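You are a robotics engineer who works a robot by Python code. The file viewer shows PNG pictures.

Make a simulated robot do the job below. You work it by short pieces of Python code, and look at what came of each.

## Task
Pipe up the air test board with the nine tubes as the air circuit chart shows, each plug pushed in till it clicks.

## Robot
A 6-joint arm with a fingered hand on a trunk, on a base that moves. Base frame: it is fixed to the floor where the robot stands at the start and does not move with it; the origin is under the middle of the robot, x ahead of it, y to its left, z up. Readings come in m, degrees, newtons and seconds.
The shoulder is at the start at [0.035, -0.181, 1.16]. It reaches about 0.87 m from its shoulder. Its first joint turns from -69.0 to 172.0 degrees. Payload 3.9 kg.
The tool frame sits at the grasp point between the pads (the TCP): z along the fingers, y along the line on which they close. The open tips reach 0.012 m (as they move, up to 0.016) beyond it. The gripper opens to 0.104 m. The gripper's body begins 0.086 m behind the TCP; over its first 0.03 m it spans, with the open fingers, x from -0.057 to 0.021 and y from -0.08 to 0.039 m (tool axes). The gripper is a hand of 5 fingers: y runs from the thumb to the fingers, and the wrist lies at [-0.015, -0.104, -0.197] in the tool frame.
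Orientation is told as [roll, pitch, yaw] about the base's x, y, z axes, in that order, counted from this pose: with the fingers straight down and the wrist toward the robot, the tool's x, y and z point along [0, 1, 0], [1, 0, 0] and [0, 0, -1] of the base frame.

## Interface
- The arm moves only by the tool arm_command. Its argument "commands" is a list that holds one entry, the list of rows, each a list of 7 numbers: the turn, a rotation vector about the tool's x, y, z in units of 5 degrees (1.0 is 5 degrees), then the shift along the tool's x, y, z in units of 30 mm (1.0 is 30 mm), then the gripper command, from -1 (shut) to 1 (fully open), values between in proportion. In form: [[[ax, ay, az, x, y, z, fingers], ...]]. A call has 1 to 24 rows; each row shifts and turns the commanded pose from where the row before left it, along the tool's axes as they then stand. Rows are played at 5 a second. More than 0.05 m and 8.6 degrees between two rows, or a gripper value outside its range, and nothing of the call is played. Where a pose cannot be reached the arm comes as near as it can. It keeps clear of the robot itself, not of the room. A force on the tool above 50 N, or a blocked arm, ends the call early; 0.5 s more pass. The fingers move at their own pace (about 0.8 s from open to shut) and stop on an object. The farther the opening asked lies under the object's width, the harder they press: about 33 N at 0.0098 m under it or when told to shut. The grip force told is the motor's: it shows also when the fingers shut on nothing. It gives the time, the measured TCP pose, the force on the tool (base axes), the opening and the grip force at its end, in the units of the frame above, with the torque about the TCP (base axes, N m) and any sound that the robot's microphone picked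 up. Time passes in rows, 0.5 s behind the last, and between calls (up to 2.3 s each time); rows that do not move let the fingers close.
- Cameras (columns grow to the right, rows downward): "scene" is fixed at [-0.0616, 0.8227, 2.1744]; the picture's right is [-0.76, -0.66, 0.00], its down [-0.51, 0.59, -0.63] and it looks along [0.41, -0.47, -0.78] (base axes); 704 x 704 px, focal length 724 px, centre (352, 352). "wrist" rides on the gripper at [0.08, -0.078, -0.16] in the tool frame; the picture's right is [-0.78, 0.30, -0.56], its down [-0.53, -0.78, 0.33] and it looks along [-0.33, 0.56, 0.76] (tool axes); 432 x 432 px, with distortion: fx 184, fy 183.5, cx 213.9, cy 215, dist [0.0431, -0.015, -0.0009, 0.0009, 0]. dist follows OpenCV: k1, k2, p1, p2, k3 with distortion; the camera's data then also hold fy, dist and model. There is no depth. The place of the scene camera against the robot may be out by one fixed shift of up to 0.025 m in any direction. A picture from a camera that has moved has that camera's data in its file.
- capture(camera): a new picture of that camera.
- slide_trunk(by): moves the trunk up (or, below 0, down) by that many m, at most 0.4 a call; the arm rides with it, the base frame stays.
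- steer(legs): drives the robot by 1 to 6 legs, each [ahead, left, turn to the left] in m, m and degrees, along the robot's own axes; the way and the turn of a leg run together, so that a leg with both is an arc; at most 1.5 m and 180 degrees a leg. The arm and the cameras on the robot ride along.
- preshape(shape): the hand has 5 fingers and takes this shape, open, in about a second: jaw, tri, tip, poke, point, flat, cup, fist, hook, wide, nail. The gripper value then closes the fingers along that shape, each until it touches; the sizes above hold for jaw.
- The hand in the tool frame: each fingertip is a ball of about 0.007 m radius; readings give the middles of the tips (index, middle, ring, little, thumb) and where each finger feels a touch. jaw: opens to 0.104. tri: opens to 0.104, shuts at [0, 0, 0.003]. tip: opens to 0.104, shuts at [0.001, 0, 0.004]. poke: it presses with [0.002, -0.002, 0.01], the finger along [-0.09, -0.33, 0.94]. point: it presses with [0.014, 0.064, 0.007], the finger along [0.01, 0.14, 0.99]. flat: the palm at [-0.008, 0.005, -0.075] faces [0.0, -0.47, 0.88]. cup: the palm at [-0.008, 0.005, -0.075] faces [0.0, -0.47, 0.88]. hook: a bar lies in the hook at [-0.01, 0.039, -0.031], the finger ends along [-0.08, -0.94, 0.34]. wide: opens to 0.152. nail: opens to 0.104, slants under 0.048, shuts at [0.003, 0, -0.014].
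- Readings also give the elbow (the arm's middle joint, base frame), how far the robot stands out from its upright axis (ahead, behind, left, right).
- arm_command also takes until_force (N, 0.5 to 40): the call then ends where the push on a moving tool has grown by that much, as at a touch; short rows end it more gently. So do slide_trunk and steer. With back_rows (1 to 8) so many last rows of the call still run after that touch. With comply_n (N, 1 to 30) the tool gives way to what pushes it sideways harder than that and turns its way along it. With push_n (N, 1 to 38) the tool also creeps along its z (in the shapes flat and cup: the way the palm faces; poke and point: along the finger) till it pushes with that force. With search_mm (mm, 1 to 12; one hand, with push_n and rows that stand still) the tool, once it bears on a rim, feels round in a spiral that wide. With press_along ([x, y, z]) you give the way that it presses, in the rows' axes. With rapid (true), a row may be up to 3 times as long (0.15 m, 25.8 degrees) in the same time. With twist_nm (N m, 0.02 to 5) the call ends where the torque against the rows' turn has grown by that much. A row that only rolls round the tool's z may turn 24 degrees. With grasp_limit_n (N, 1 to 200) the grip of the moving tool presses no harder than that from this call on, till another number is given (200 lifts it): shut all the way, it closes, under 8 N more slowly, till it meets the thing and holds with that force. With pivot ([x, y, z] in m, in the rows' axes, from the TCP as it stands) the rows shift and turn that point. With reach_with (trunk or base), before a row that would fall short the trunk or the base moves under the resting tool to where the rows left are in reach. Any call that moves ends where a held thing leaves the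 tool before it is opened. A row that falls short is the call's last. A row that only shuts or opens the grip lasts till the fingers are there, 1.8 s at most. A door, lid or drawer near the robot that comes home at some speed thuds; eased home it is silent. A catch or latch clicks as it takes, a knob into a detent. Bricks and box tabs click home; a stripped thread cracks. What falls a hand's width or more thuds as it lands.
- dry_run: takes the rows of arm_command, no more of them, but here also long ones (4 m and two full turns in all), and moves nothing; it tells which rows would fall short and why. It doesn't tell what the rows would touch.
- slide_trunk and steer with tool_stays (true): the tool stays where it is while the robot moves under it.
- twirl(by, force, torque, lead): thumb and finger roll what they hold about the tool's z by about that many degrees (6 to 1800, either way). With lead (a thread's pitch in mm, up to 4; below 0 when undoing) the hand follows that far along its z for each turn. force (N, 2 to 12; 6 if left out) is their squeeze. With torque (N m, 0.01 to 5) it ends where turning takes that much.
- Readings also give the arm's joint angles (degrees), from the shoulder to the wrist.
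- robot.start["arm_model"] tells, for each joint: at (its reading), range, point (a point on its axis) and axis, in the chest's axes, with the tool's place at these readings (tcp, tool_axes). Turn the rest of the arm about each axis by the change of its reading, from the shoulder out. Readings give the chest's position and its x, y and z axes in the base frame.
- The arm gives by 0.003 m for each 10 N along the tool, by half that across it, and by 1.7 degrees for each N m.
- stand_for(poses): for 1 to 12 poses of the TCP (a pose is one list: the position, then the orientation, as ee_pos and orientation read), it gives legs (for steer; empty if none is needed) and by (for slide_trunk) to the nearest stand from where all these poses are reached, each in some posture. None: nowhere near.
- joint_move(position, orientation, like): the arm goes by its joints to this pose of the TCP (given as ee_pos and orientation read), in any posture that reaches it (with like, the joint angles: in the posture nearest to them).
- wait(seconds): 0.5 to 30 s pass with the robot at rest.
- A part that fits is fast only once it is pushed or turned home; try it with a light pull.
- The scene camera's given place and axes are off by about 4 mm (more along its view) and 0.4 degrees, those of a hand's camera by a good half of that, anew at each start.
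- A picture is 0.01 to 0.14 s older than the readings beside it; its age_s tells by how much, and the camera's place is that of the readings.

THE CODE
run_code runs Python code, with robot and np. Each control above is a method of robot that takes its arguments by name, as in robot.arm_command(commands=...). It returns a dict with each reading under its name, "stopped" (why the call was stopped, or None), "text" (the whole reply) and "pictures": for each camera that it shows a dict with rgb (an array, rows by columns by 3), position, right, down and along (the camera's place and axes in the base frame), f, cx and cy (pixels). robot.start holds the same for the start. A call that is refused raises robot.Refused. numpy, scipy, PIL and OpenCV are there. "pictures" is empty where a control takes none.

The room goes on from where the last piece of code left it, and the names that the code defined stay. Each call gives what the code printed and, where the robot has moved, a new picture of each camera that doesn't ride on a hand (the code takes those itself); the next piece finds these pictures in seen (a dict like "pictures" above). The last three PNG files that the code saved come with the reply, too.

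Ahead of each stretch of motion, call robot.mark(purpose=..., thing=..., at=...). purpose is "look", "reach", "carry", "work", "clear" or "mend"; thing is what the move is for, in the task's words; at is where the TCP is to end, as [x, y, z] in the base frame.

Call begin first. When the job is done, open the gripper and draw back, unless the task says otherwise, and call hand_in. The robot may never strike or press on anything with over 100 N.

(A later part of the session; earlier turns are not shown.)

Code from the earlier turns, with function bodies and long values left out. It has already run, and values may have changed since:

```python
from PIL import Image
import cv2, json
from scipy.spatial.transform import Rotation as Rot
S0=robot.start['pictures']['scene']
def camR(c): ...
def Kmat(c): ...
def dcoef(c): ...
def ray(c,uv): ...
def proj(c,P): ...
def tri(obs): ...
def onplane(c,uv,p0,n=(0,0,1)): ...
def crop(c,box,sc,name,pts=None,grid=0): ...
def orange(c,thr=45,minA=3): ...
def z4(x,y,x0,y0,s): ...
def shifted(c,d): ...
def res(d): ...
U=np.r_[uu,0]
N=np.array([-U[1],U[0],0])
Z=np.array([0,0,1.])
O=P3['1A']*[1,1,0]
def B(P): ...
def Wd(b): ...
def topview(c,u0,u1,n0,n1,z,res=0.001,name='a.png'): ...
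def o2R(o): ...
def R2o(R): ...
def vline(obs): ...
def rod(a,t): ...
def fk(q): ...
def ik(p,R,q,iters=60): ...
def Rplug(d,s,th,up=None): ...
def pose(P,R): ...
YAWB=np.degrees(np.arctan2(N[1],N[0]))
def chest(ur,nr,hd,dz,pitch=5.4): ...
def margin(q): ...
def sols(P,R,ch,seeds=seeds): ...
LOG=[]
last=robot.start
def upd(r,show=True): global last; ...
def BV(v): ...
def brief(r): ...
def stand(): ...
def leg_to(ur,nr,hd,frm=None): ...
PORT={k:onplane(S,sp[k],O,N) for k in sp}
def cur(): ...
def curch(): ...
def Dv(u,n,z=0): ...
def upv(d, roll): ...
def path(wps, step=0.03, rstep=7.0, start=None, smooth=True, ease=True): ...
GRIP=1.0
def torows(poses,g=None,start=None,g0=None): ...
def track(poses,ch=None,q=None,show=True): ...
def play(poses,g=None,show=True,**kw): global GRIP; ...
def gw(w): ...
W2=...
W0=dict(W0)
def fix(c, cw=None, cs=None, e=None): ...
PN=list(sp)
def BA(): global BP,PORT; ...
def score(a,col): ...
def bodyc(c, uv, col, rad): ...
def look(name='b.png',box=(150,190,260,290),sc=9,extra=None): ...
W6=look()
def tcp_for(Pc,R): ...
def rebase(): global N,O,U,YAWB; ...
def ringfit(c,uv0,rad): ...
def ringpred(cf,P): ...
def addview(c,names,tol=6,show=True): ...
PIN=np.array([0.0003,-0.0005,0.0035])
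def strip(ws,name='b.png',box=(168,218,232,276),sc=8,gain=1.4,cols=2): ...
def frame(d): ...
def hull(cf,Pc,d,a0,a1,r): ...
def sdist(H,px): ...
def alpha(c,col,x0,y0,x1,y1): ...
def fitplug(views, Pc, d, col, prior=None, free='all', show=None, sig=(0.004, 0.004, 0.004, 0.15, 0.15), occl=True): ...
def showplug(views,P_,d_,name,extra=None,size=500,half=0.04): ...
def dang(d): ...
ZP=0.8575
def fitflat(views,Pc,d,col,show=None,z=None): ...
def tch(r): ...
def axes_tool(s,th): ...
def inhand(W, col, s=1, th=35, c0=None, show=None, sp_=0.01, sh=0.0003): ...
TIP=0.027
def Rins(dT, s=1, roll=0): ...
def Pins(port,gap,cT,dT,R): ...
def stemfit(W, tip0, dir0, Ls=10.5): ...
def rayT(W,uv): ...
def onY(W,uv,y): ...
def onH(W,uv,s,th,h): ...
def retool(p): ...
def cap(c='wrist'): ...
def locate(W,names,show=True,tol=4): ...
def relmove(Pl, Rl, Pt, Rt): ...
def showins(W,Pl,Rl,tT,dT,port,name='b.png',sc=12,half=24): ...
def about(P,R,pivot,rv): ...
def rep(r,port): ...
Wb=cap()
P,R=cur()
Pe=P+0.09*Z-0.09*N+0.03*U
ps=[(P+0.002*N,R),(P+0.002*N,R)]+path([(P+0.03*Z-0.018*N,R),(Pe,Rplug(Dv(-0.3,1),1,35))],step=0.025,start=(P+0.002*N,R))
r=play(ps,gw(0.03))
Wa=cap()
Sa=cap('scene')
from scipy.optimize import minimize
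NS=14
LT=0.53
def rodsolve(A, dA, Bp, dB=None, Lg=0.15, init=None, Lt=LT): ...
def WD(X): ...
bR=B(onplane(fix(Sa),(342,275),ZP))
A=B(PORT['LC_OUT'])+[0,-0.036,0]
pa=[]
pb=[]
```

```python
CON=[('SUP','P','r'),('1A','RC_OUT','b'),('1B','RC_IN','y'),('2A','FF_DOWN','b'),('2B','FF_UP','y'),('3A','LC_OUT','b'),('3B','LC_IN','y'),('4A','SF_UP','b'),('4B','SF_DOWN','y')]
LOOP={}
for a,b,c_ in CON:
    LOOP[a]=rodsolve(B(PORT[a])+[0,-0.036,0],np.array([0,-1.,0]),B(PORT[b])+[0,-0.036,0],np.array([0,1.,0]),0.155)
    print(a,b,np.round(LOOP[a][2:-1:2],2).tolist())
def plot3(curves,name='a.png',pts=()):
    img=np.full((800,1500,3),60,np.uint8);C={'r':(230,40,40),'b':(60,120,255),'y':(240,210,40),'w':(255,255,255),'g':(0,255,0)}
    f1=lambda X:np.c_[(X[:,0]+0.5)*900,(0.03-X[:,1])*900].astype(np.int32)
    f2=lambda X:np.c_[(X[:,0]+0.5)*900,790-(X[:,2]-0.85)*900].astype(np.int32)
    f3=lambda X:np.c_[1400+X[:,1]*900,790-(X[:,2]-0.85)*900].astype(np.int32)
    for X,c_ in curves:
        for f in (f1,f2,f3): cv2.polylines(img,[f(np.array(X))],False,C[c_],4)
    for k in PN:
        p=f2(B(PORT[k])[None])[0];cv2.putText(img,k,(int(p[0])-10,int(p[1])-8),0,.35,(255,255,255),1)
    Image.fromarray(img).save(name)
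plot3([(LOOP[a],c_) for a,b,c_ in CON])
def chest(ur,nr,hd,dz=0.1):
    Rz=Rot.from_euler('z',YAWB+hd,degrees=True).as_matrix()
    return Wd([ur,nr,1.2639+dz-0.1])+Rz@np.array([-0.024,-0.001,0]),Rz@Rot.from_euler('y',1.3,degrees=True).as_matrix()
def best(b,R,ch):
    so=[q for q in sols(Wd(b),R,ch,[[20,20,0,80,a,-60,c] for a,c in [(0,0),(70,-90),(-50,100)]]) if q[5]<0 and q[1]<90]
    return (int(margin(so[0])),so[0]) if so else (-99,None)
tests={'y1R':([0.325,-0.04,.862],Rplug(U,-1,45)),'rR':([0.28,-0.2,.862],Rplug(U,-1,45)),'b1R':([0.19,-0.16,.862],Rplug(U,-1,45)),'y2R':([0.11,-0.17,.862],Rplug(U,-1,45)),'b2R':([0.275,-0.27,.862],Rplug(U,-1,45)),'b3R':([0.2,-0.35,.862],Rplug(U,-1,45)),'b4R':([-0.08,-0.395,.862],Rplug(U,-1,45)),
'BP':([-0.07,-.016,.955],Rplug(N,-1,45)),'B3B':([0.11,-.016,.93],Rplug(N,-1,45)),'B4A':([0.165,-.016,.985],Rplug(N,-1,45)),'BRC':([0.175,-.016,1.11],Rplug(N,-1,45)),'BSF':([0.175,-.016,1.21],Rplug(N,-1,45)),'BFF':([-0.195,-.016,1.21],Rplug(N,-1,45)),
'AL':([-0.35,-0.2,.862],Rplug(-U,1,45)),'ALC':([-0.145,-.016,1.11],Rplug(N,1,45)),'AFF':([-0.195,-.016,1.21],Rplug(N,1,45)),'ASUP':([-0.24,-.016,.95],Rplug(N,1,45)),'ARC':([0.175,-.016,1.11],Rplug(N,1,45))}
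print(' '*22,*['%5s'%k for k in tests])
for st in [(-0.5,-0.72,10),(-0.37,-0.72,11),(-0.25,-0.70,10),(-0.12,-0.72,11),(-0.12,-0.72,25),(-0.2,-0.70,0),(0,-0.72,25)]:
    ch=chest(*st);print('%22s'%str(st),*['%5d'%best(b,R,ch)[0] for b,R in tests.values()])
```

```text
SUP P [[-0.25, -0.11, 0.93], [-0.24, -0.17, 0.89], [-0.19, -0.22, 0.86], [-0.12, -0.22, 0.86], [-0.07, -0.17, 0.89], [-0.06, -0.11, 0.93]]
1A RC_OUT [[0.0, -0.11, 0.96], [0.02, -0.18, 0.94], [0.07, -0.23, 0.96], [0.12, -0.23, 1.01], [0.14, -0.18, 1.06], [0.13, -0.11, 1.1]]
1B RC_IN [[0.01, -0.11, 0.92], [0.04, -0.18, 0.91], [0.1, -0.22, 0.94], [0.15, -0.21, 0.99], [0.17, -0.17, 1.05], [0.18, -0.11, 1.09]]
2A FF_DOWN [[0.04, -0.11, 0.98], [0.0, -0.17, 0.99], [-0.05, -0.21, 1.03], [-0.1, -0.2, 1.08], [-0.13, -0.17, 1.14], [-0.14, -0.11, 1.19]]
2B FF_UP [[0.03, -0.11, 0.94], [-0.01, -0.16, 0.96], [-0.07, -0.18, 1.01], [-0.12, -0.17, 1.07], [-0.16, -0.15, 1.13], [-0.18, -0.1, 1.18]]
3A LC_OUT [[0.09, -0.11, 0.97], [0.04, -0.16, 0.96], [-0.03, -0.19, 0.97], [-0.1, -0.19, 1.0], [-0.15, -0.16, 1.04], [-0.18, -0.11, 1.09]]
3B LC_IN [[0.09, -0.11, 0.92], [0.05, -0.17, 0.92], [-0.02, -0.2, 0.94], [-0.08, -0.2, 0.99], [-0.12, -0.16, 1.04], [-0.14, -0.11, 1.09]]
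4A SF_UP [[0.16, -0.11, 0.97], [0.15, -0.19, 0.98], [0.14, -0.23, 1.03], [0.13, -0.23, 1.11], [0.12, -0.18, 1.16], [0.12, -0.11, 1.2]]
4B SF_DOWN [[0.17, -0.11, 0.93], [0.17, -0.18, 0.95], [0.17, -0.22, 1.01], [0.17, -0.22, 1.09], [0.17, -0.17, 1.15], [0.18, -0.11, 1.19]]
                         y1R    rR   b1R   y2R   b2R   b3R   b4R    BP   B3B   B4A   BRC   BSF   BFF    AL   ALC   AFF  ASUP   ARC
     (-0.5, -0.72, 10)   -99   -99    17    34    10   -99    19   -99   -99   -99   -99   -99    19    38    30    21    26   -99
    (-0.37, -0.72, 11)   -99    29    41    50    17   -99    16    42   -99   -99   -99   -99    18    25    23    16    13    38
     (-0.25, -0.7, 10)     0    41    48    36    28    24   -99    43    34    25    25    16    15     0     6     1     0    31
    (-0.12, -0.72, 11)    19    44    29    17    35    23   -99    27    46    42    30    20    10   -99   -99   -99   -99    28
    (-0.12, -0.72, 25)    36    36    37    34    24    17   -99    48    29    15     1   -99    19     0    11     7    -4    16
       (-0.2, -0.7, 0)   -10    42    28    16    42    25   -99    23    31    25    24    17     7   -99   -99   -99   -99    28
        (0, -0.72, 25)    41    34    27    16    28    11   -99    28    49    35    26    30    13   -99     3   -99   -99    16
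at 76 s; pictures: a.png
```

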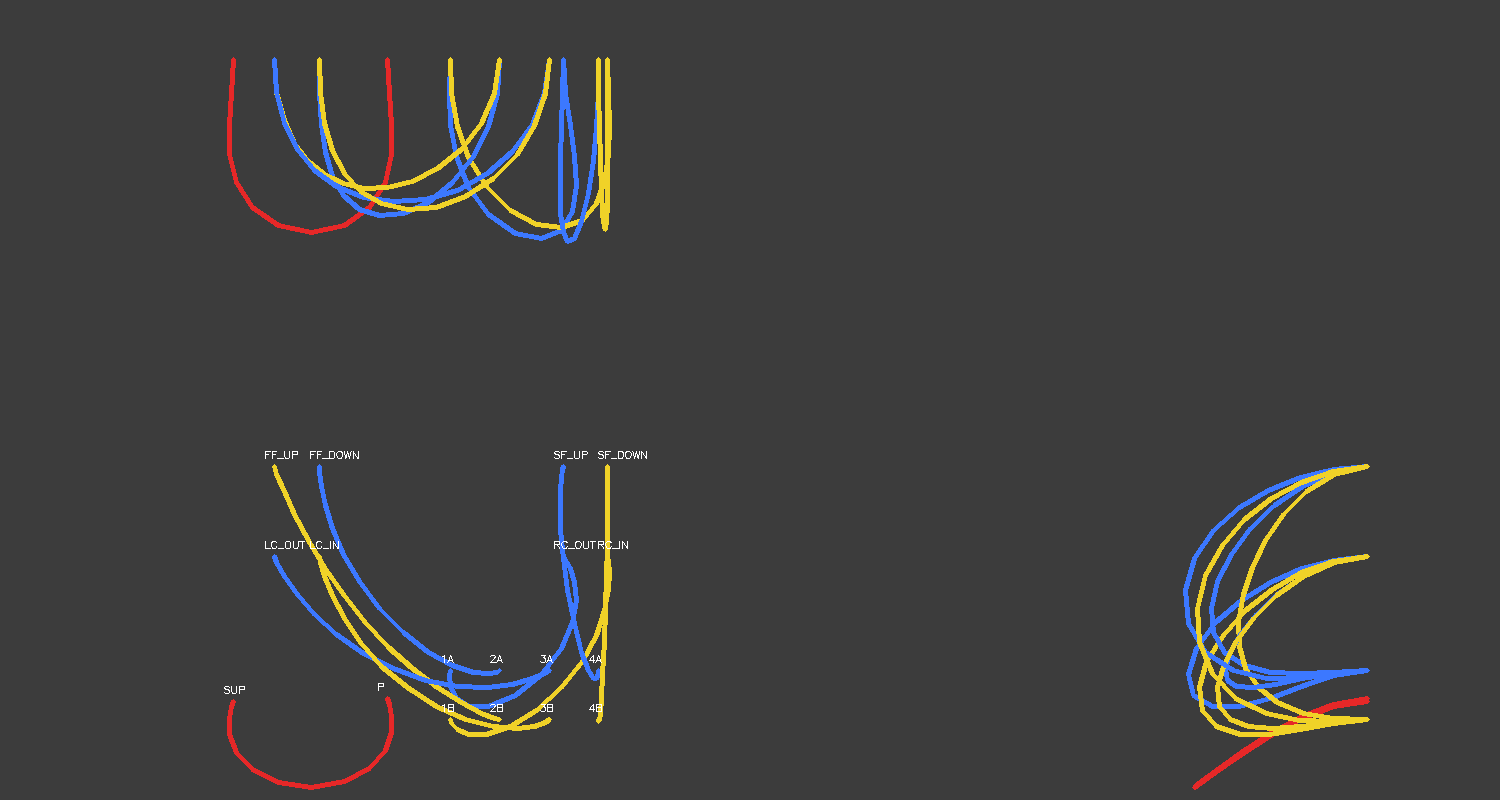

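```python
TH=45
Pp,d=fitflat([W6,W2],Wd([-0.2445,-0.083,ZP]),Dv(-1,-0.04),'y');print(B(Pp),dang(d))
Pq,dq=fitflat([Wa],Pp,d,'y');print(B(Pq),dang(dq))
Rg=Rplug(d,1,TH,upv(d,2))
robot.mark(purpose='reach',thing='left plug of the rear yellow tube',at=tcp_for(Pp,Rg).tolist())
ps=path([(Wd([-0.105,-0.11,1.09]),Rg),(Wd([-0.115,-0.092,0.93]),Rg),(Wd([-0.17,-0.087,0.895]),Rg),(tcp_for(Pp+0.025*Z,Rg),Rg)],step=0.03,rstep=7)
track(ps)
r=play(ps,gw(0.028))
Wa=cap();Sa=cap('scene');Pp,d=fitflat([Wa],Pp,d,'y',show='b.png');print(B(Pp),dang(d))
crop(Wa,(0,0,432,432),2,'a.png');crop(Sa,(160,220,380,400),5,'c.png',grid=20);
```

```text
[-0.2445 -0.0822  0.8575] [-178.    0.]
[-0.2438 -0.0902  0.8575] [-173.8    0. ]
rows 22 maxerr 0.0002 margin 2 maxdq 14 end q [ 25  24  81  58 -63  18] elbow minz 1.00
t 80.6 B [-0.2407 -0.0798  0.8841] o [45.0, 2.2, 15.6] F(u,n,z) [ 0.1 -0.5  0. ] w 0.026 ff 0.1 q [ 25  24  81  56 -63  19] | stop: None {"joints allow a turn about the tool's z of": [110.0, -50.0]}
[-0.2447 -0.0805  0.8575] [180.   0.]
at 81 s; pictures: scene, b.png, a.png, c.png
```

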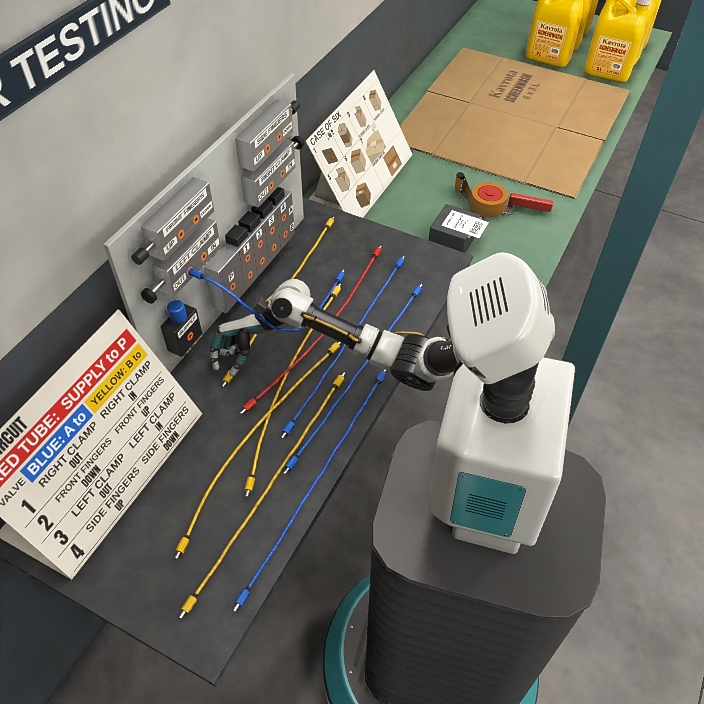

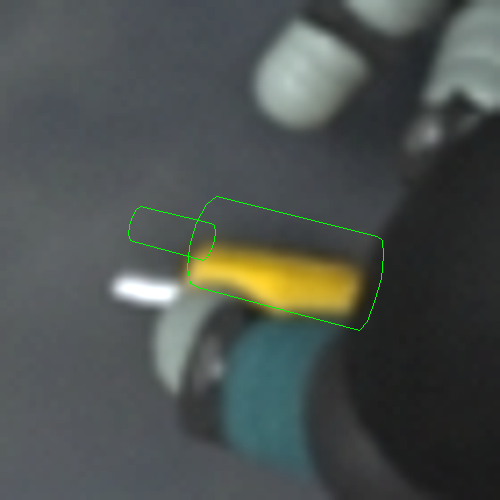

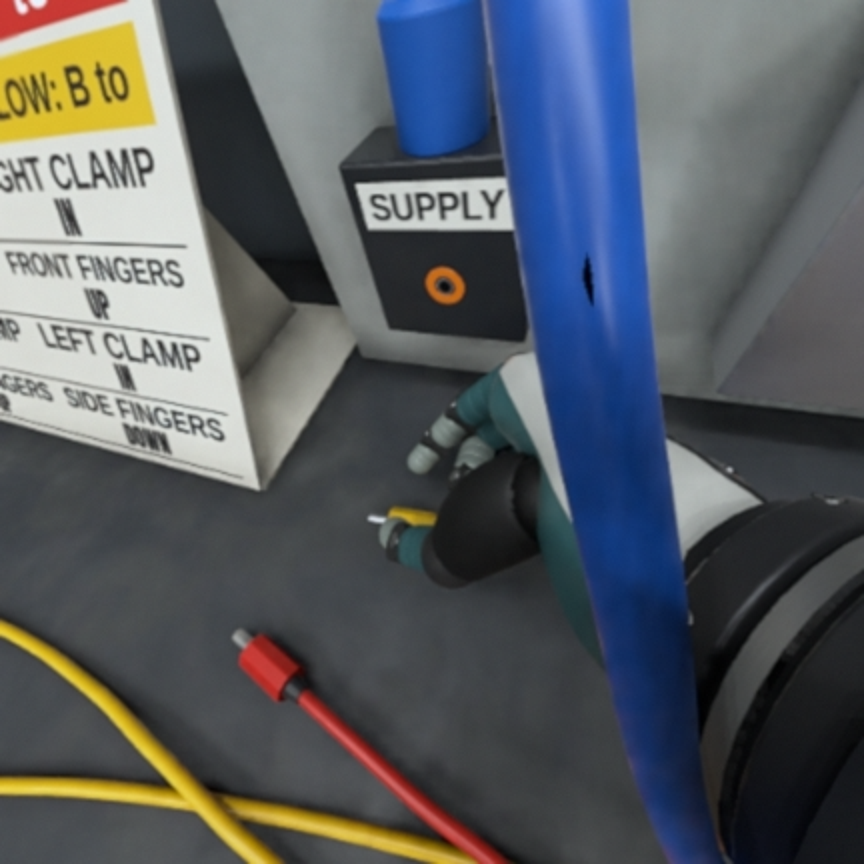

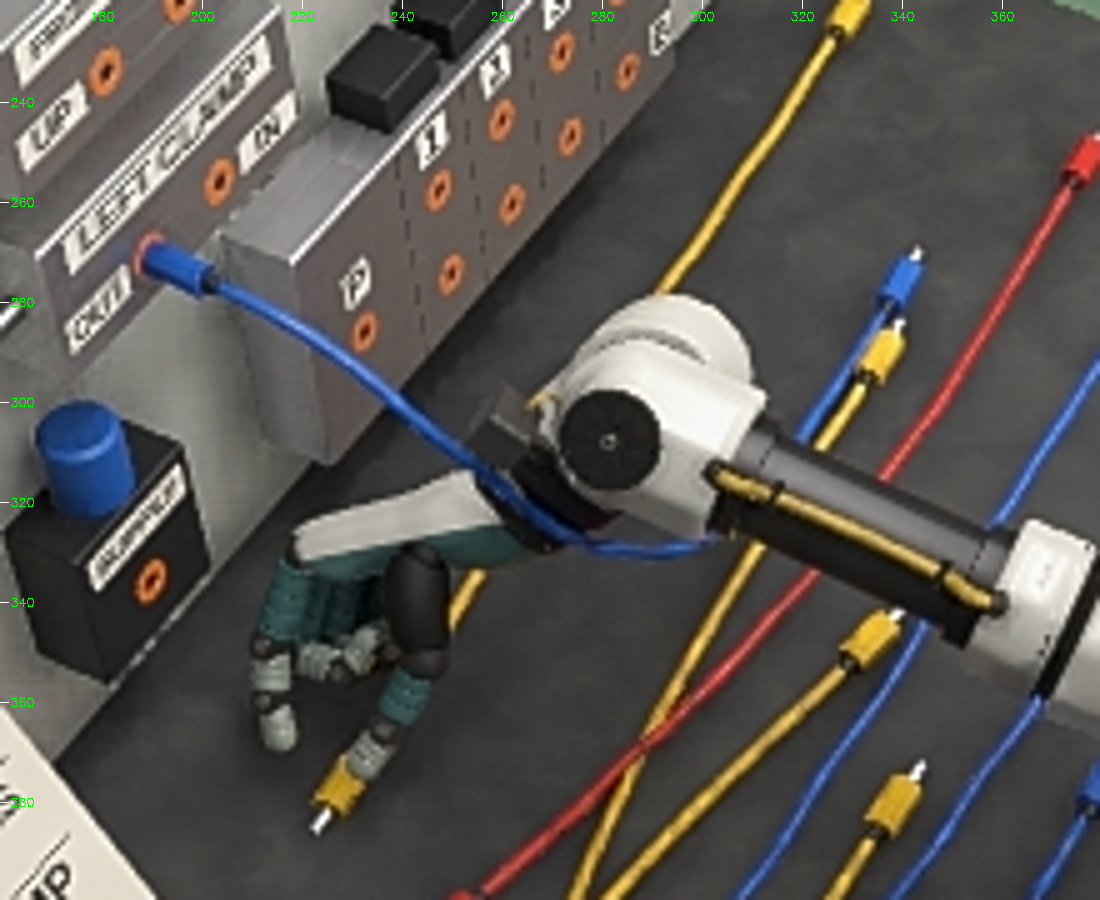

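```python
Pp,d=fitflat([Wa],Pq,dq,'y');print(B(Pp),dang(d))
def descend(Pp,d,s=1,th=None,back=0.002,roll=2.0,h0=0.012):
    Rg=Rplug(d,s,TH if th is None else th,upv(d,roll*s));Pc=Pp-back*d
    P,R=cur();wps=[]
    if (P+R@PIN)[2]-Pp[2]>h0+0.004: wps.append((tcp_for(Pc+h0*Z,Rg),Rg))
    wps.append((tcp_for(Pc-0.004*Z,Rg),Rg))
    r=play(path(wps,step=0.006,rstep=4,ease=False,smooth=False),GRIP,until_force=2.0);return r
def check(col,Pp,d,s=1,name='b.png',z=None):
    W=cap();P_,d_=fitflat([W],Pp,d,col,show=name,z=z);R=W['R'];P,R=cur()
    dT,uT=axes_tool(s,TH);c=W['R'].T@(P_-W['tcp'])-PIN
    print('   plug vs pinch: fwd %.4f y %.4f up %.4f yaw %.1f'%(c@dT,c[1],c@uT,np.degrees((W['R'].T@d_)[1])));return W,P_,d_
r=descend(Pq*0.5+Pp*0.5,Dv(-1,-0.09),h0=0.016)
Wa,Pp,d=check('y',Pp,d)
```

```text
[-0.2428 -0.0867  0.8575] [-176.1    0. ]
t 82.4 B [-0.2386 -0.088   0.8619] o [44.8, 1.7, 19.1] F(u,n,z) [-0.  -0.6  1.7] w 0.027 ff 0.1 q [ 25  24  77  60 -63  11] | stop: stopped in row 6: the force on the tool changed by as much as was asked; the commanded pose now lies on the row's line, as far along as the tool got {'touch': [[-0.0047, 0.0233, 0.0107], None, None, None, None], "joints allow a turn about the tool's z of": [110.0, -40.0], 'stopped in row 6': "the force on the tool changed by as much as was asked; the commanded pose now lies on the row's line, as far along as the tool got"}
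   plug vs pinch: fwd 0.0022 y -0.0003 up -0.0028 yaw -1.0
at 82 s; pictures: scene, b.png
```

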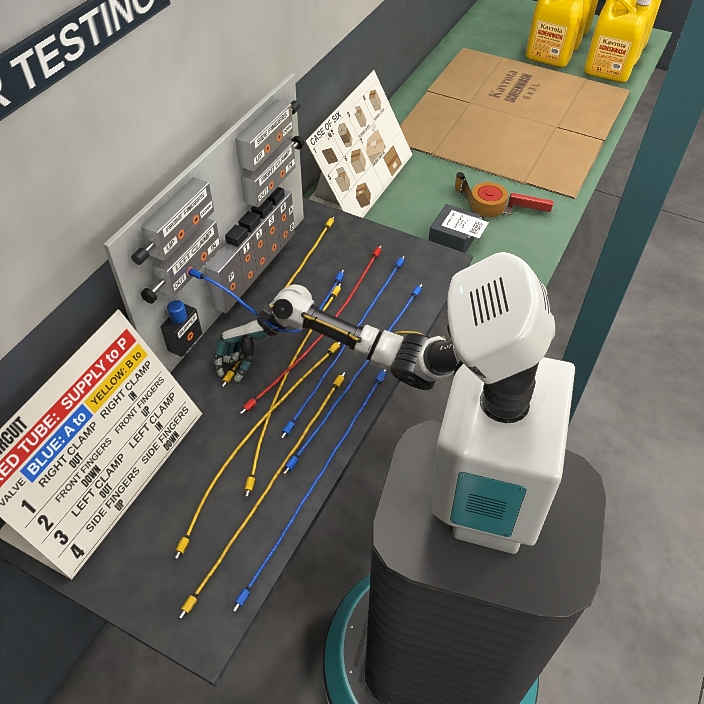

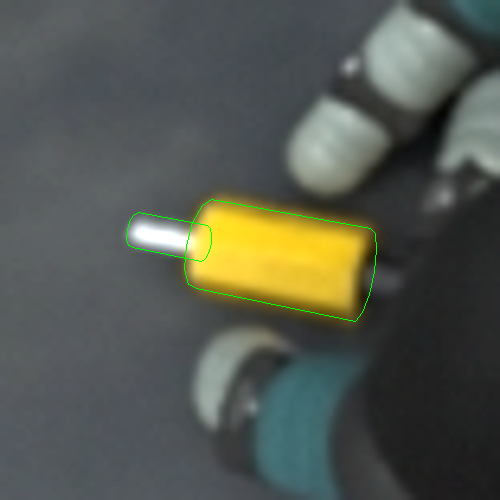

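```python
def grab(name='b.png',box=(168,218,232,276)):
    global ZC
    P,R=cur()
    r=play([(P,R)]*2,-1,grasp_limit_n=6,show=False);print('light w',r['grip_width'],'ff',r['finger_force'],'F',np.round(BV(r['wrist_force']),1));tch(r);Wa=cap()
    ZC=r['ee_pos'][2]
    if r['grip_width']<0.0095: strip([Wa],name,box=box);print('BAD PINCH');return Wa
    P,R=cur()
    r=play([(P+h*Z,R) for h in (0.005,0.011)],-1,show=False);print('lift w',r['grip_width'],'ff',r['finger_force'],r['stopped']);tch(r);Wb=cap()
    if r['grip_width']<0.0095: strip([Wa,Wb],name,box=box);print('BAD LIFT');return Wb
    P,R=cur()
    r=play([(P,R)]*2,-1,grasp_limit_n=200);tch(r);Wc=cap()
    strip([Wa,Wb,Wc],name,box=box,cols=3,sc=7,gain=1.2);return Wc
Wg=grab()
print(stemfit(Wg,(181,242),(1,.2)))
```

```text
light w 0.009 ff 2.9 F [ 0.9 -0.3  0.8]
   tips [0.0007, 0.0117, 0.0038] [0.0002, -0.0139, 0.0038] touch [[0.0005, 0.0069, 0.004], [0.0003, -0.0086, 0.0037]]
BAD PINCH
(array([178.603 , 243.2168]), np.float64(11.157572186589196))
at 84 s; pictures: scene, b.png
```

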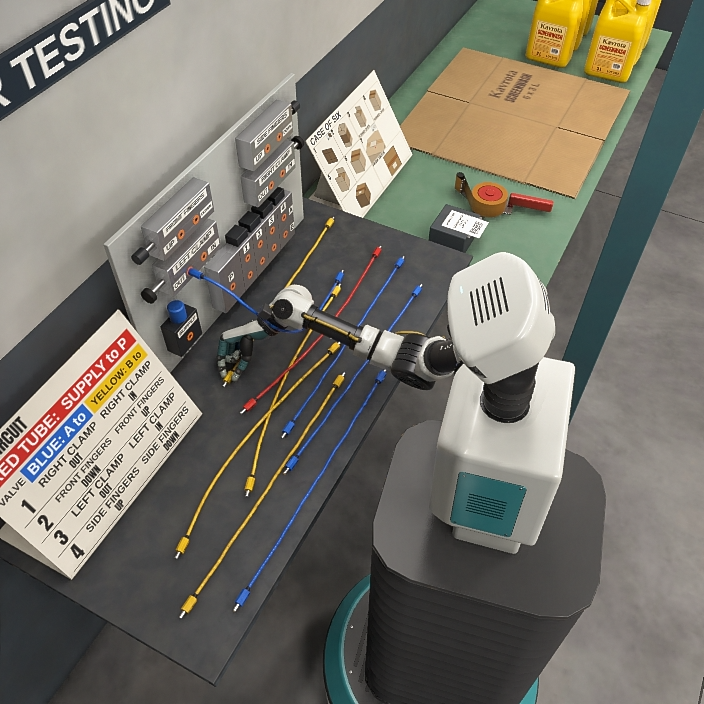

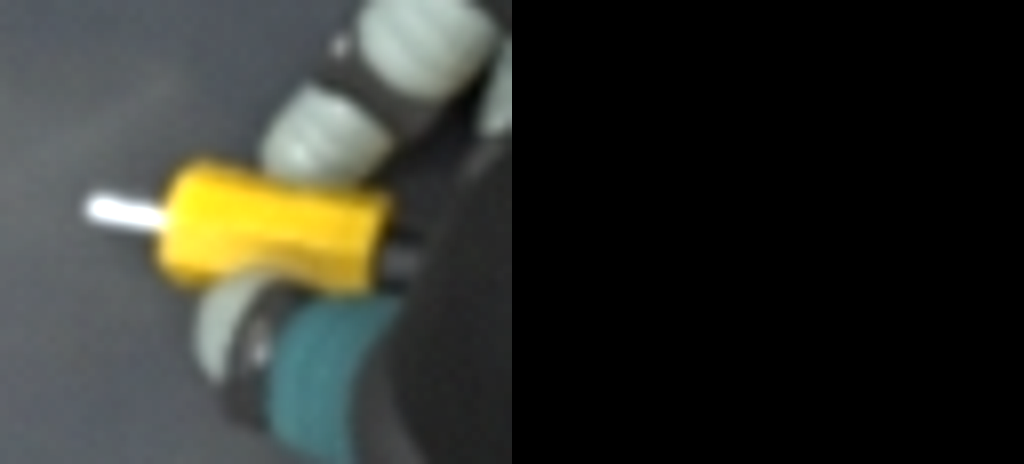

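```python
def sep(r): return r['fingertips'][0][1]-r['fingertips'][4][1]
def liftfirm(name='b.png',box=(168,218,232,276),pre=[]):
    P,R=cur()
    r=play([(P+h*Z,R) for h in (0.005,0.011)],-1,show=False);print('lift w',r['grip_width'],'ff',r['finger_force'],r['stopped']);tch(r);Wb=cap()
    if sep(r)<0.022: strip(pre+[Wb],name,box=box);print('BAD LIFT');return None
    P,R=cur()
    r=play([(P,R)]*2,-1,grasp_limit_n=200);tch(r);Wc=cap()
    strip(pre+[Wb,Wc],name,box=box,cols=3,sc=7,gain=1.2);return Wc
def grab(name='b.png',box=(168,218,232,276)):
    global ZC
    P,R=cur()
    r=play([(P,R)]*2,-1,grasp_limit_n=6,show=False);print('light w',r['grip_width'],'ff',r['finger_force'],'F',np.round(BV(r['wrist_force']),1));tch(r);Wa=cap()
    ZC=r['ee_pos'][2]
    if sep(r)<0.0232: strip([Wa],name,box=box);print('BAD PINCH');return None
    return liftfirm(name,box,[Wa])
Wg=liftfirm(pre=[Wg]);print(ZC,stemfit(Wg,(179,243),(1,.2)))
```

```text
lift w 0.0087 ff 3.2 None
   tips [0.0007, 0.0117, 0.0038] [0.0002, -0.0139, 0.0038] touch [[0.0011, 0.007, 0.0038], [0.0002, -0.0079, 0.0026]]
t 85.5 B [-0.2386 -0.0896  0.8731] o [44.8, 1.8, 19.1] F(u,n,z) [ 1.   0.1 -0.1] w 0.0085 ff 14.5 q [ 25  24  79  60 -64  13] | stop: None {'mean force': [0.01, 0.08, 0.08], 'touch': [[0.0013, 0.0068, 0.0043], None, None, None, [0.0, -0.0071, 0.0032]], "joints allow a turn about the tool's z of": [110.0, -50.0]}
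   tips [0.001, 0.0105, 0.0047] [-0.0001, -0.0123, 0.003] touch [[0.0013, 0.0068, 0.0043], [0.0, -0.0071, 0.0032]]
0.8616 (array([178.6985, 242.4698]), np.float64(10.211509563899886))
at 85 s; pictures: scene, b.png
```

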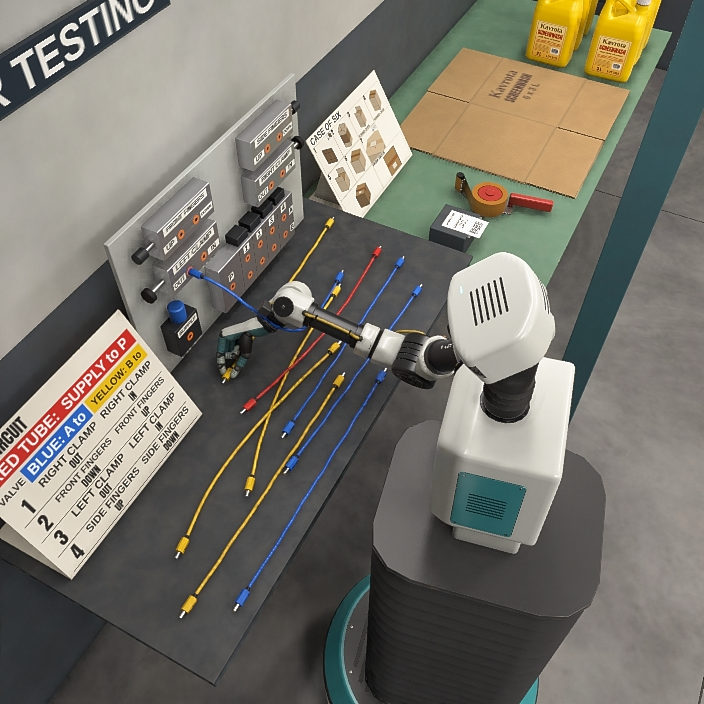

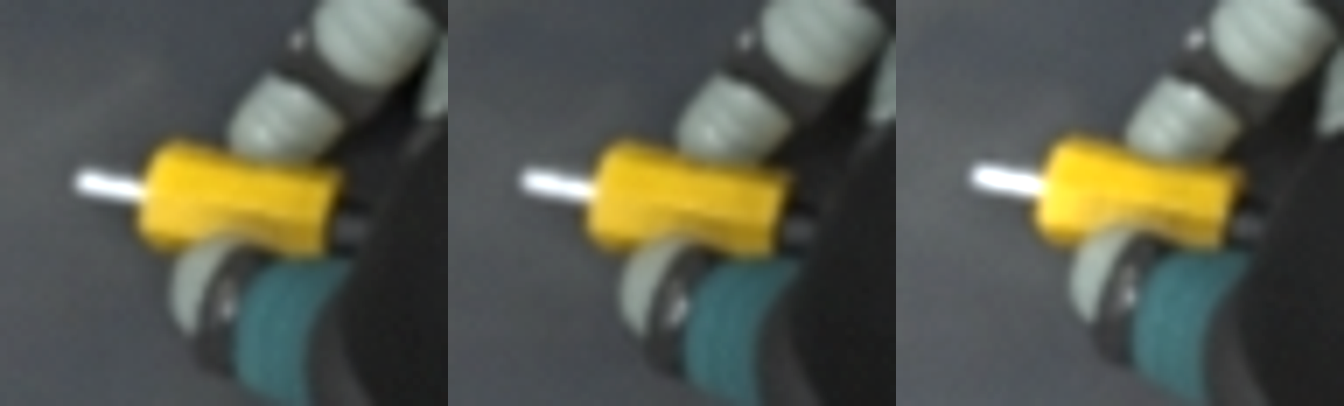

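```python
r=upd(robot.wait(seconds=1.0));tch(r);print(r['fingertips'])
for l in LOG:
    if l['finger_force']>1: print(l['clock'],l['grip_width'],l['finger_force'],l['fingertips'][0],l['fingertips'][4],round(sep(l),4),l['fingertips'][1][2])
```

```text
t 86.5 B [-0.2386 -0.0896  0.8732] o [44.8, 1.8, 19.1] F(u,n,z) [ 0.1 -0.3  0.6] w 0.0085 ff 15.3 q [ 25  24  79  60 -64  13] | stop: None {'mean force': [0.06, -0.09, -0.08], 'touch': [[0.0009, 0.0071, 0.004], None, None, None, [-0.0006, -0.0063, 0.0032]]}
   tips [0.001, 0.0105, 0.0047] [-0.0001, -0.0123, 0.003] touch [[0.0009, 0.0071, 0.004], [-0.0006, -0.0063, 0.0032]]
[[0.001, 0.0105, 0.0047], [-0.0086, -0.0021, -0.0581], [-0.0258, -0.0047, -0.0658], [-0.0371, -0.005, -0.0701], [-0.0001, -0.0123, 0.003]]
18.6 0.0125 33.4 [0.0025, 0.0081, 0.0025] [0.0013, -0.0106, 0.0009] 0.0187 -0.0567
20.1 0.0 12.3 [0.001, 0.0063, 0.0052] [0.0002, -0.0063, 0.0036] 0.0126 -0.0477
24.3 0.0124 5.6 [0.0002, 0.0115, 0.0043] [-0.0002, -0.013, 0.0022] 0.0245 -0.0528
25.6 0.0126 3.7 [0.0002, 0.0115, 0.0043] [0.0005, -0.0146, 0.0031] 0.0261 -0.0545
27.1 0.0118 8.3 [0.0002, 0.0115, 0.0043] [0.0003, -0.0129, 0.0026] 0.0244 -0.0596
30.4 0.0002 7.2 [0.0013, 0.0072, 0.0054] [0.0005, -0.0067, 0.0032] 0.0139 -0.0467
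36.4 0.0058 3.0 [0.0015, 0.0058, 0.0028] [-0.0001, -0.0074, 0.0021] 0.0132 -0.0511
37.2 0.0058 3.1 [0.0015, 0.0058, 0.0028] [-0.0001, -0.0074, 0.0021] 0.0132 -0.0527
38.2 0.0038 14.3 [0.0016, 0.0044, 0.0029] [0.0004, -0.0052, 0.0008] 0.0096 -0.0577
39.7 0.0007 15.0 [0.0024, 0.003, 0.0034] [-0.005, -0.0032, 0.0013] 0.0062 -0.0577
41.5 0.0005 14.4 [0.002, 0.0026, 0.0027] [-0.005, -0.0032, 0.0013] 0.0058 -0.0588
46.3 0.012 6.2 [0.0015, 0.012, 0.004] [-0.0003, -0.0133, 0.0021] 0.0253 -0.0531
47.3 0.012 6.3 [0.0015, 0.012, 0.004] [-0.0003, -0.0133, 0.0021] 0.0253 -0.0588
48.0 0.0111 14.5 [0.0015, 0.012, 0.004] [0.0017, -0.0129, 0.0024] 0.0249 -0.0575
49.0 0.0114 14.1 [0.0007, 0.0118, 0.0039] [0.0002, -0.0131, 0.0025] 0.0249 -0.0575
49.8 0.009 32.6 [0.0007, 0.0118, 0.0039] [0.0012, -0.0109, 0.0025] 0.0227 -0.0575
50.8 0.009 33.5 [0.0007, 0.0118, 0.0039] [0.0012, -0.0109, 0.0025] 0.0227 -0.0575
52.8 0.0089 33.7 [0.0007, 0.0118, 0.0039] [0.0012, -0.0109, 0.0025] 0.0227 -0.0575
54.8 0.0089 33.0 [0.0007, 0.0118, 0.0039] [0.0001, -0.0106, 0.0024] 0.0224 -0.0575
59.5 0.0092 33.6 [0.0007, 0.0118, 0.0039] [0.0008, -0.0113, 0.002] 0.0231 -0.0575
62.0 0.0092 32.9 [0.0007, 0.0118, 0.0039] [0.0026, -0.0121, 0.0017] 0.0239 -0.0575
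63.8 0.009 33.4 [0.0007, 0.0118, 0.0039] [0.0014, -0.0111, 0.0015] 0.0229 -0.0575
65.5 0.0106 32.8 [0.0013, 0.0126, 0.0032] [-0.0041, -0.0077, 0.0006] 0.0203 -0.0575
66.4 0.0106 33.3 [0.0013, 0.0126, 0.0032] [-0.0019, -0.0091, 0.0009] 0.0217 -0.0575
68.1 0.0101 33.5 [0.0013, 0.0126, 0.0032] [-0.0019, -0.0095, 0.0023] 0.0221 -0.0575
70.2 0.0103 33.0 [0.0013, 0.0126, 0.0032] [-0.0006, -0.0083, 0.0025] 0.0209 -0.0575
71.7 0.0104 33.5 [0.0013, 0.0126, 0.0032] [0.0022, -0.0087, 0.002] 0.0213 -0.0575
73.3 0.0104 33.3 [0.0013, 0.0126, 0.0032] [0.0047, -0.0091, 0.0015] 0.0217 -0.0575
83.9 0.009 2.9 [0.0007, 0.0117, 0.0038] [0.0002, -0.0139, 0.0038] 0.0256 -0.052
84.7 0.0087 3.2 [0.0007, 0.0117, 0.0038] [0.0002, -0.0139, 0.0038] 0.0256 -0.0527
85.5 0.0085 14.5 [0.001, 0.0105, 0.0047] [-0.0001, -0.0123, 0.003] 0.0228 -0.0573
86.5 0.0085 15.3 [0.001, 0.0105, 0.0047] [-0.0001, -0.0123, 0.003] 0.0228 -0.0581
at 86 s; pictures: scene
```

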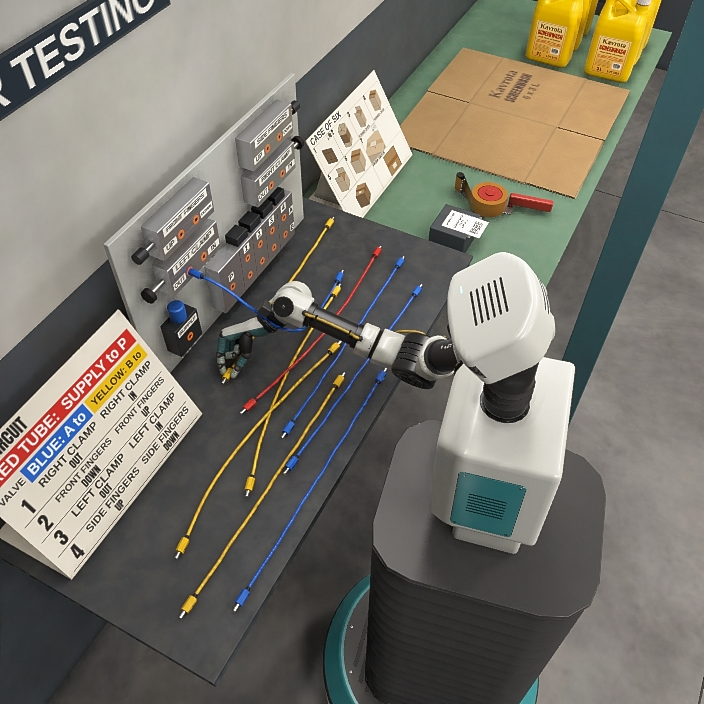

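```python
for a,b in [((362,218),(208,152)),((307,140),(239,98))]: print(B(tri([(fix(S0),a),(fix(W0),b)])[0]))
def yawR(R,deg): return Rot.from_euler('z',deg,degrees=True).as_matrix()@R
P,R=cur()
dT,uT=axes_tool(1,TH);tT0=onH(Wg,(178.7,242.5),1,TH,ZP-ZC);cT=tT0-TIP*dT;print(tT0,cT)
robot.mark(purpose='carry',thing='yellow tube plug to LEFT CLAMP IN',at=(PORT['LC_IN']-0.04*N).tolist())
ps=path([(Wd([-0.195,-0.088,0.90]),yawR(R,-8)),(Wd([-0.145,-0.08,0.95]),yawR(R,-20)),(Wd([-0.125,-0.075,1.02]),yawR(R,-35))],step=0.025,rstep=6);track(ps)
r=play(ps,-1);tch(r);Wa=cap();Sa=cap('scene')
print(stemfit(Wa,(179,243),(1,.2)))
strip([Wg,Wa],sc=8,gain=1.2);crop(Sa,(160,200,380,380),5,'c.png',grid=20);
```

```text
[ 0.4661 -0.0712  0.7657]
[0.4713 0.1085 0.9847]
[ 0.0199 -0.002   0.0257] [ 0.0009 -0.002   0.0066]
rows 9 maxerr 0.0000 margin 39 maxdq 8 end q [ 17  41 105  38 -62  68] elbow minz 1.00
t 88.7 B [-0.1252 -0.0738  1.0201] o [45.0, 2.0, -16.1] F(u,n,z) [ 0.1 -0.8  0. ] w 0.0085 ff 14.6 q [ 18  40 104  37 -64  68] | stop: None {'touch': [[0.0005, 0.0069, 0.0039], None, None, None, [-0.0003, -0.0066, 0.0033]], "joints allow a turn about the tool's z of": [70.0, -120.0]}
   tips [0.001, 0.0105, 0.0047] [-0.0001, -0.0123, 0.003] touch [[0.0005, 0.0069, 0.0039], [-0.0003, -0.0066, 0.0033]]
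(array([178.5781, 242.5601]), np.float64(10.759320251194081))
at 90 s; pictures: scene, b.png, c.png
```

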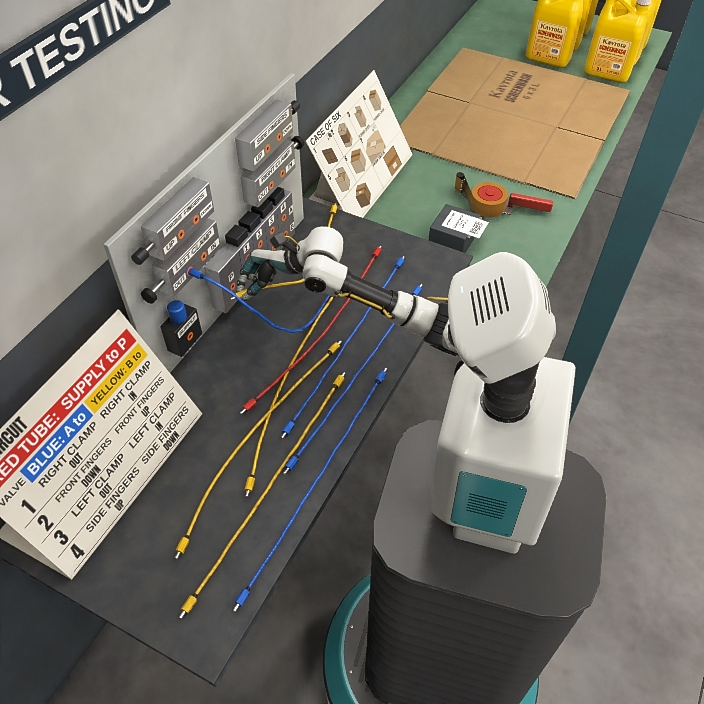

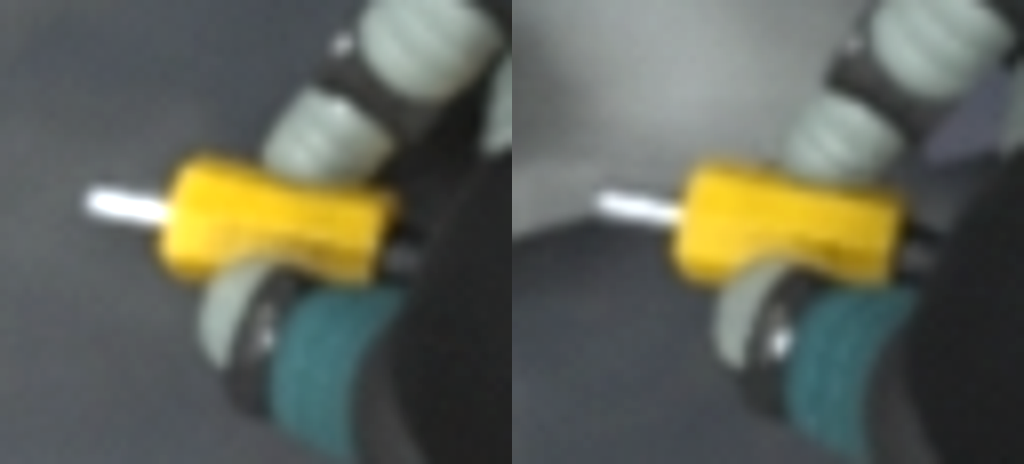

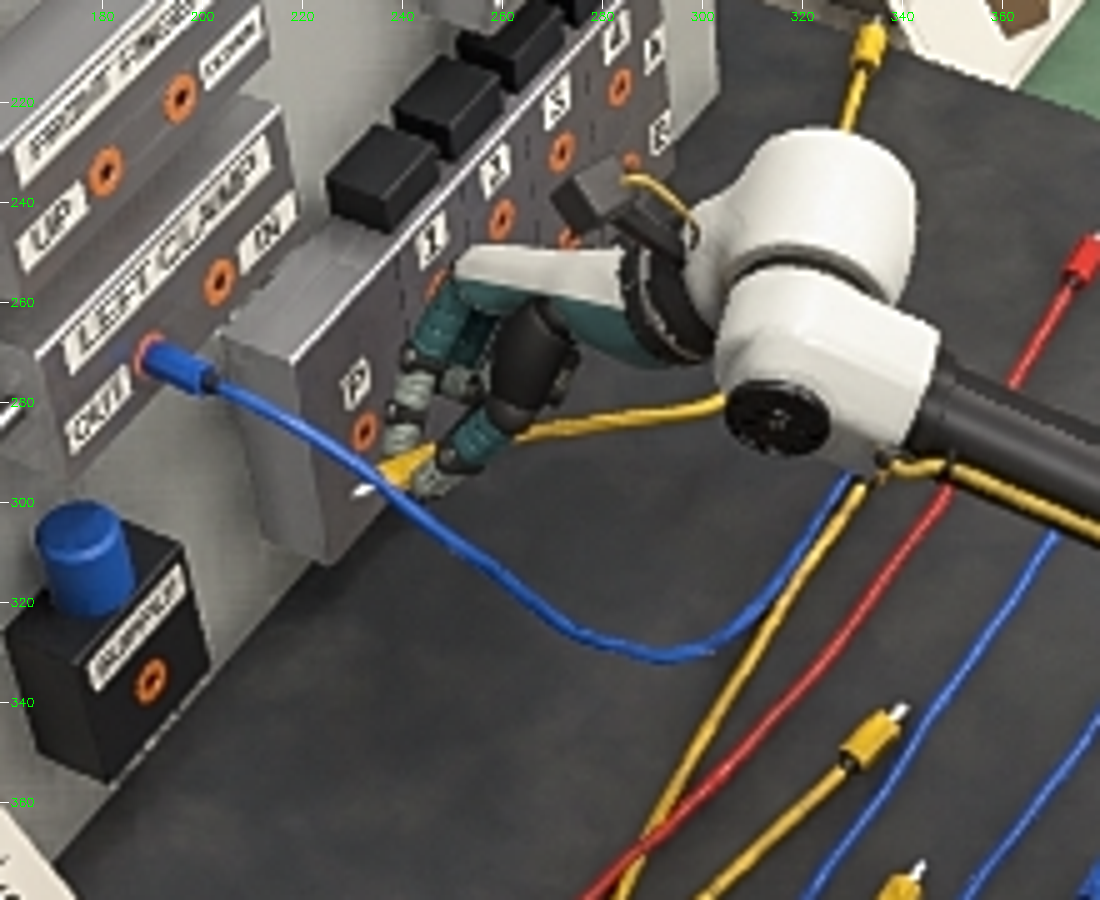

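```python
def Rins(dT,s=1,roll=0):
    _,uT=axes_tool(s,TH);uT=uT-dT*(uT@dT);uT/=np.linalg.norm(uT);up=upv(N,roll)
    return np.stack([N,up,np.cross(N,up)],1)@np.stack([dT,uT,np.cross(dT,uT)],1).T
def pitched(s,psi,yaw=0):
    dT,uT=axes_tool(s,TH);p,y=np.radians(psi),np.radians(yaw);v=dT*np.cos(p)+uT*np.sin(p);return v*np.cos(y)+np.array([0,np.sin(y),0])
port='LC_IN';dT=pitched(1,2);tT=cT+TIP*dT;Ri=Rins(dT)
P,R=cur()
ps=path([(Wd([-0.135,-0.125,1.10]),yawR(Ri,28)),(PORT[port]-0.04*N-Ri@tT,Ri),(PORT[port]-0.006*N-Ri@tT,Ri)],step=0.025,rstep=6);track(ps)
r=play(ps,-1);tch(r);Wa=cap()
Pl,Rl=locate(Wa,['FF_UP','FF_DOWN','LC_IN','SUP']);print('tip-port',BV(Pl+Rl@tT-PORT[port]),dang(Rl@dT),np.round(BV(r['moment']),3))
print(stemfit(Wa,(179,242),(1,.2)))
showins(Wa,Pl,Rl,tT,dT,port)
```

```text
rows 13 maxerr 0.0001 margin 17 maxdq 9 end q [ 45   2  86 -42 -93  99] elbow minz 0.99
t 93.9 B [-0.1439 -0.0375  1.1136] o [43.3, -0.5, -76.4] F(u,n,z) [-0.   1.2  0.5] w 0.0071 ff 14.5 q [ 45   2  86 -43 -92  98] | stop: None {'touch': [[0.0034, 0.0064, 0.0038], None, None, None, [-0.0005, -0.0085, 0.0045]], "joints allow a turn about the tool's z of": [40.0, -220.0]}
   tips [0.0065, 0.0104, 0.0043] [-0.0017, -0.0117, 0.0033] touch [[0.0034, 0.0064, 0.0038], [-0.0005, -0.0085, 0.0045]]
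FF_UP ([-1.63, -0.79], np.float64(1.16)); FF_DOWN ([-0.26, -1.38], np.float64(1.16)); LC_IN ([0.06, -0.44], np.float64(1.23)); SUP ([-0.04, 0.44], np.float64(1.52)); 
loc-read [ 0.0005 -0.0018 -0.0001] rms px 0.12
tip-port [ 0.0001 -0.0071  0.0001] [89.9  0.2] [ 0.007 -0.012  0.02 ]
(array([182.9674, 236.6583]), np.float64(78.46685107031352))
at 94 s; pictures: scene, b.png
```

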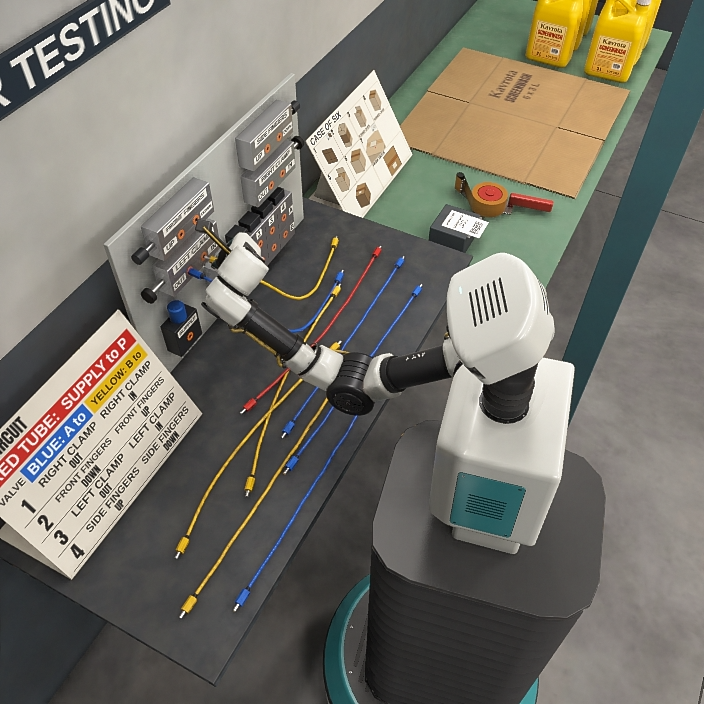

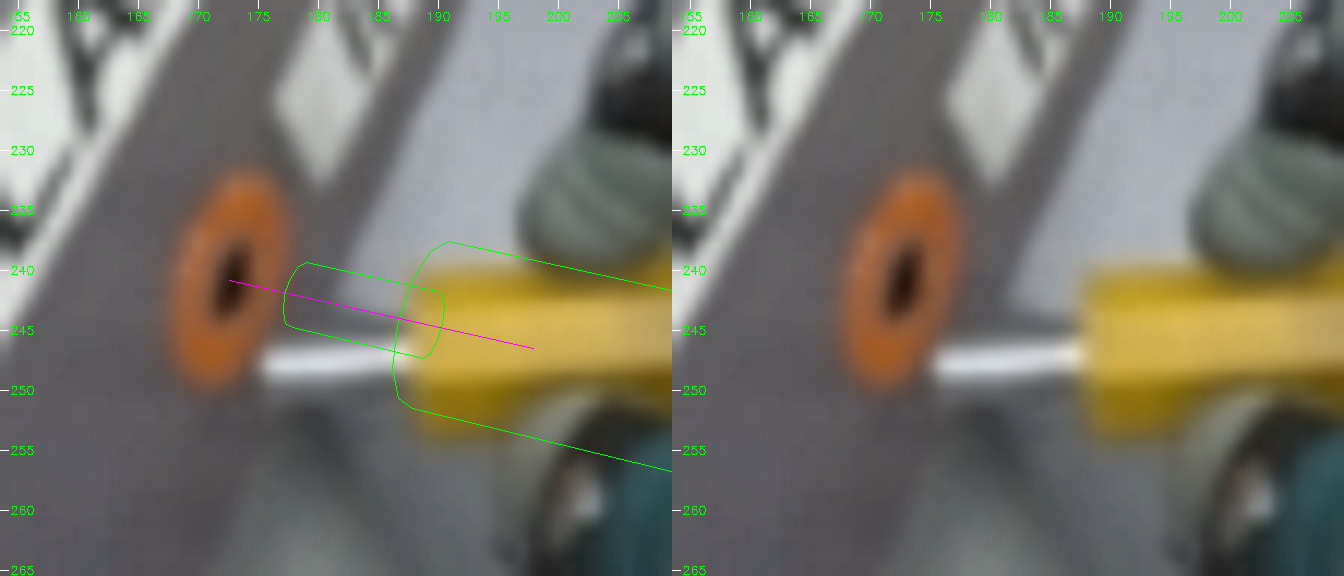

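```python
def cands(W,uv,cT,s=1):
    o,dr=rayT(W,uv);dT0,uT0=axes_tool(s,TH)
    for h in np.arange(-0.002,0.0101,0.002):
        t=o+dr*((cT@uT0+h)-o@uT0)/(dr@uT0);v=t-cT;L=np.linalg.norm(v)
        print('h %.3f L %.4f pitch %.1f yaw %.1f'%(h,L,np.degrees(np.arcsin(v@uT0/L)),np.degrees(np.arctan2(v[1],v@dT0))),t)
def mid(W): return (W['tips'][0]+W['tips'][4])/2
c1=cT+mid(Wa)-mid(Wg);print(cT,c1)
cands(Wa,(175.3,247.9),c1)
print('ref');cands(Wg,(178.7,242.5),cT)
strip([Wg,Wa],sc=9,gain=1.2)
```

```text
[ 0.0009 -0.002   0.0066] [ 0.0028 -0.0018  0.0066]
h -0.002 L 0.0279 pitch -4.1 yaw -14.4 [ 0.0204 -0.0087  0.0271]
h 0.000 L 0.0270 pitch -0.0 yaw -16.7 [ 0.0211 -0.0095  0.0249]
h 0.002 L 0.0263 pitch 4.4 yaw -19.2 [ 0.0217 -0.0104  0.0227]
h 0.004 L 0.0258 pitch 8.9 yaw -21.7 [ 0.0224 -0.0112  0.0205]
h 0.006 L 0.0255 pitch 13.6 yaw -24.5 [ 0.023  -0.012   0.0183]
h 0.008 L 0.0254 pitch 18.3 yaw -27.3 [ 0.0236 -0.0129  0.0161]
h 0.010 L 0.0256 pitch 23.0 yaw -30.3 [ 0.0243 -0.0137  0.0139]
ref
h -0.002 L 0.0282 pitch -4.1 yaw 1.9 [ 0.0193 -0.0011  0.0279]
h 0.000 L 0.0270 pitch 0.0 yaw -0.0 [ 0.0199 -0.002   0.0257]
h 0.002 L 0.0260 pitch 4.4 yaw -2.0 [ 0.0206 -0.0029  0.0236]
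h 0.004 L 0.0252 pitch 9.1 yaw -4.2 [ 0.0212 -0.0038  0.0214]
h 0.006 L 0.0246 pitch 14.1 yaw -6.6 [ 0.0219 -0.0048  0.0192]
h 0.008 L 0.0243 pitch 19.2 yaw -9.1 [ 0.0225 -0.0057  0.017 ]
h 0.010 L 0.0242 pitch 24.4 yaw -11.9 [ 0.0232 -0.0066  0.0148]
at 94 s; pictures: b.png
```

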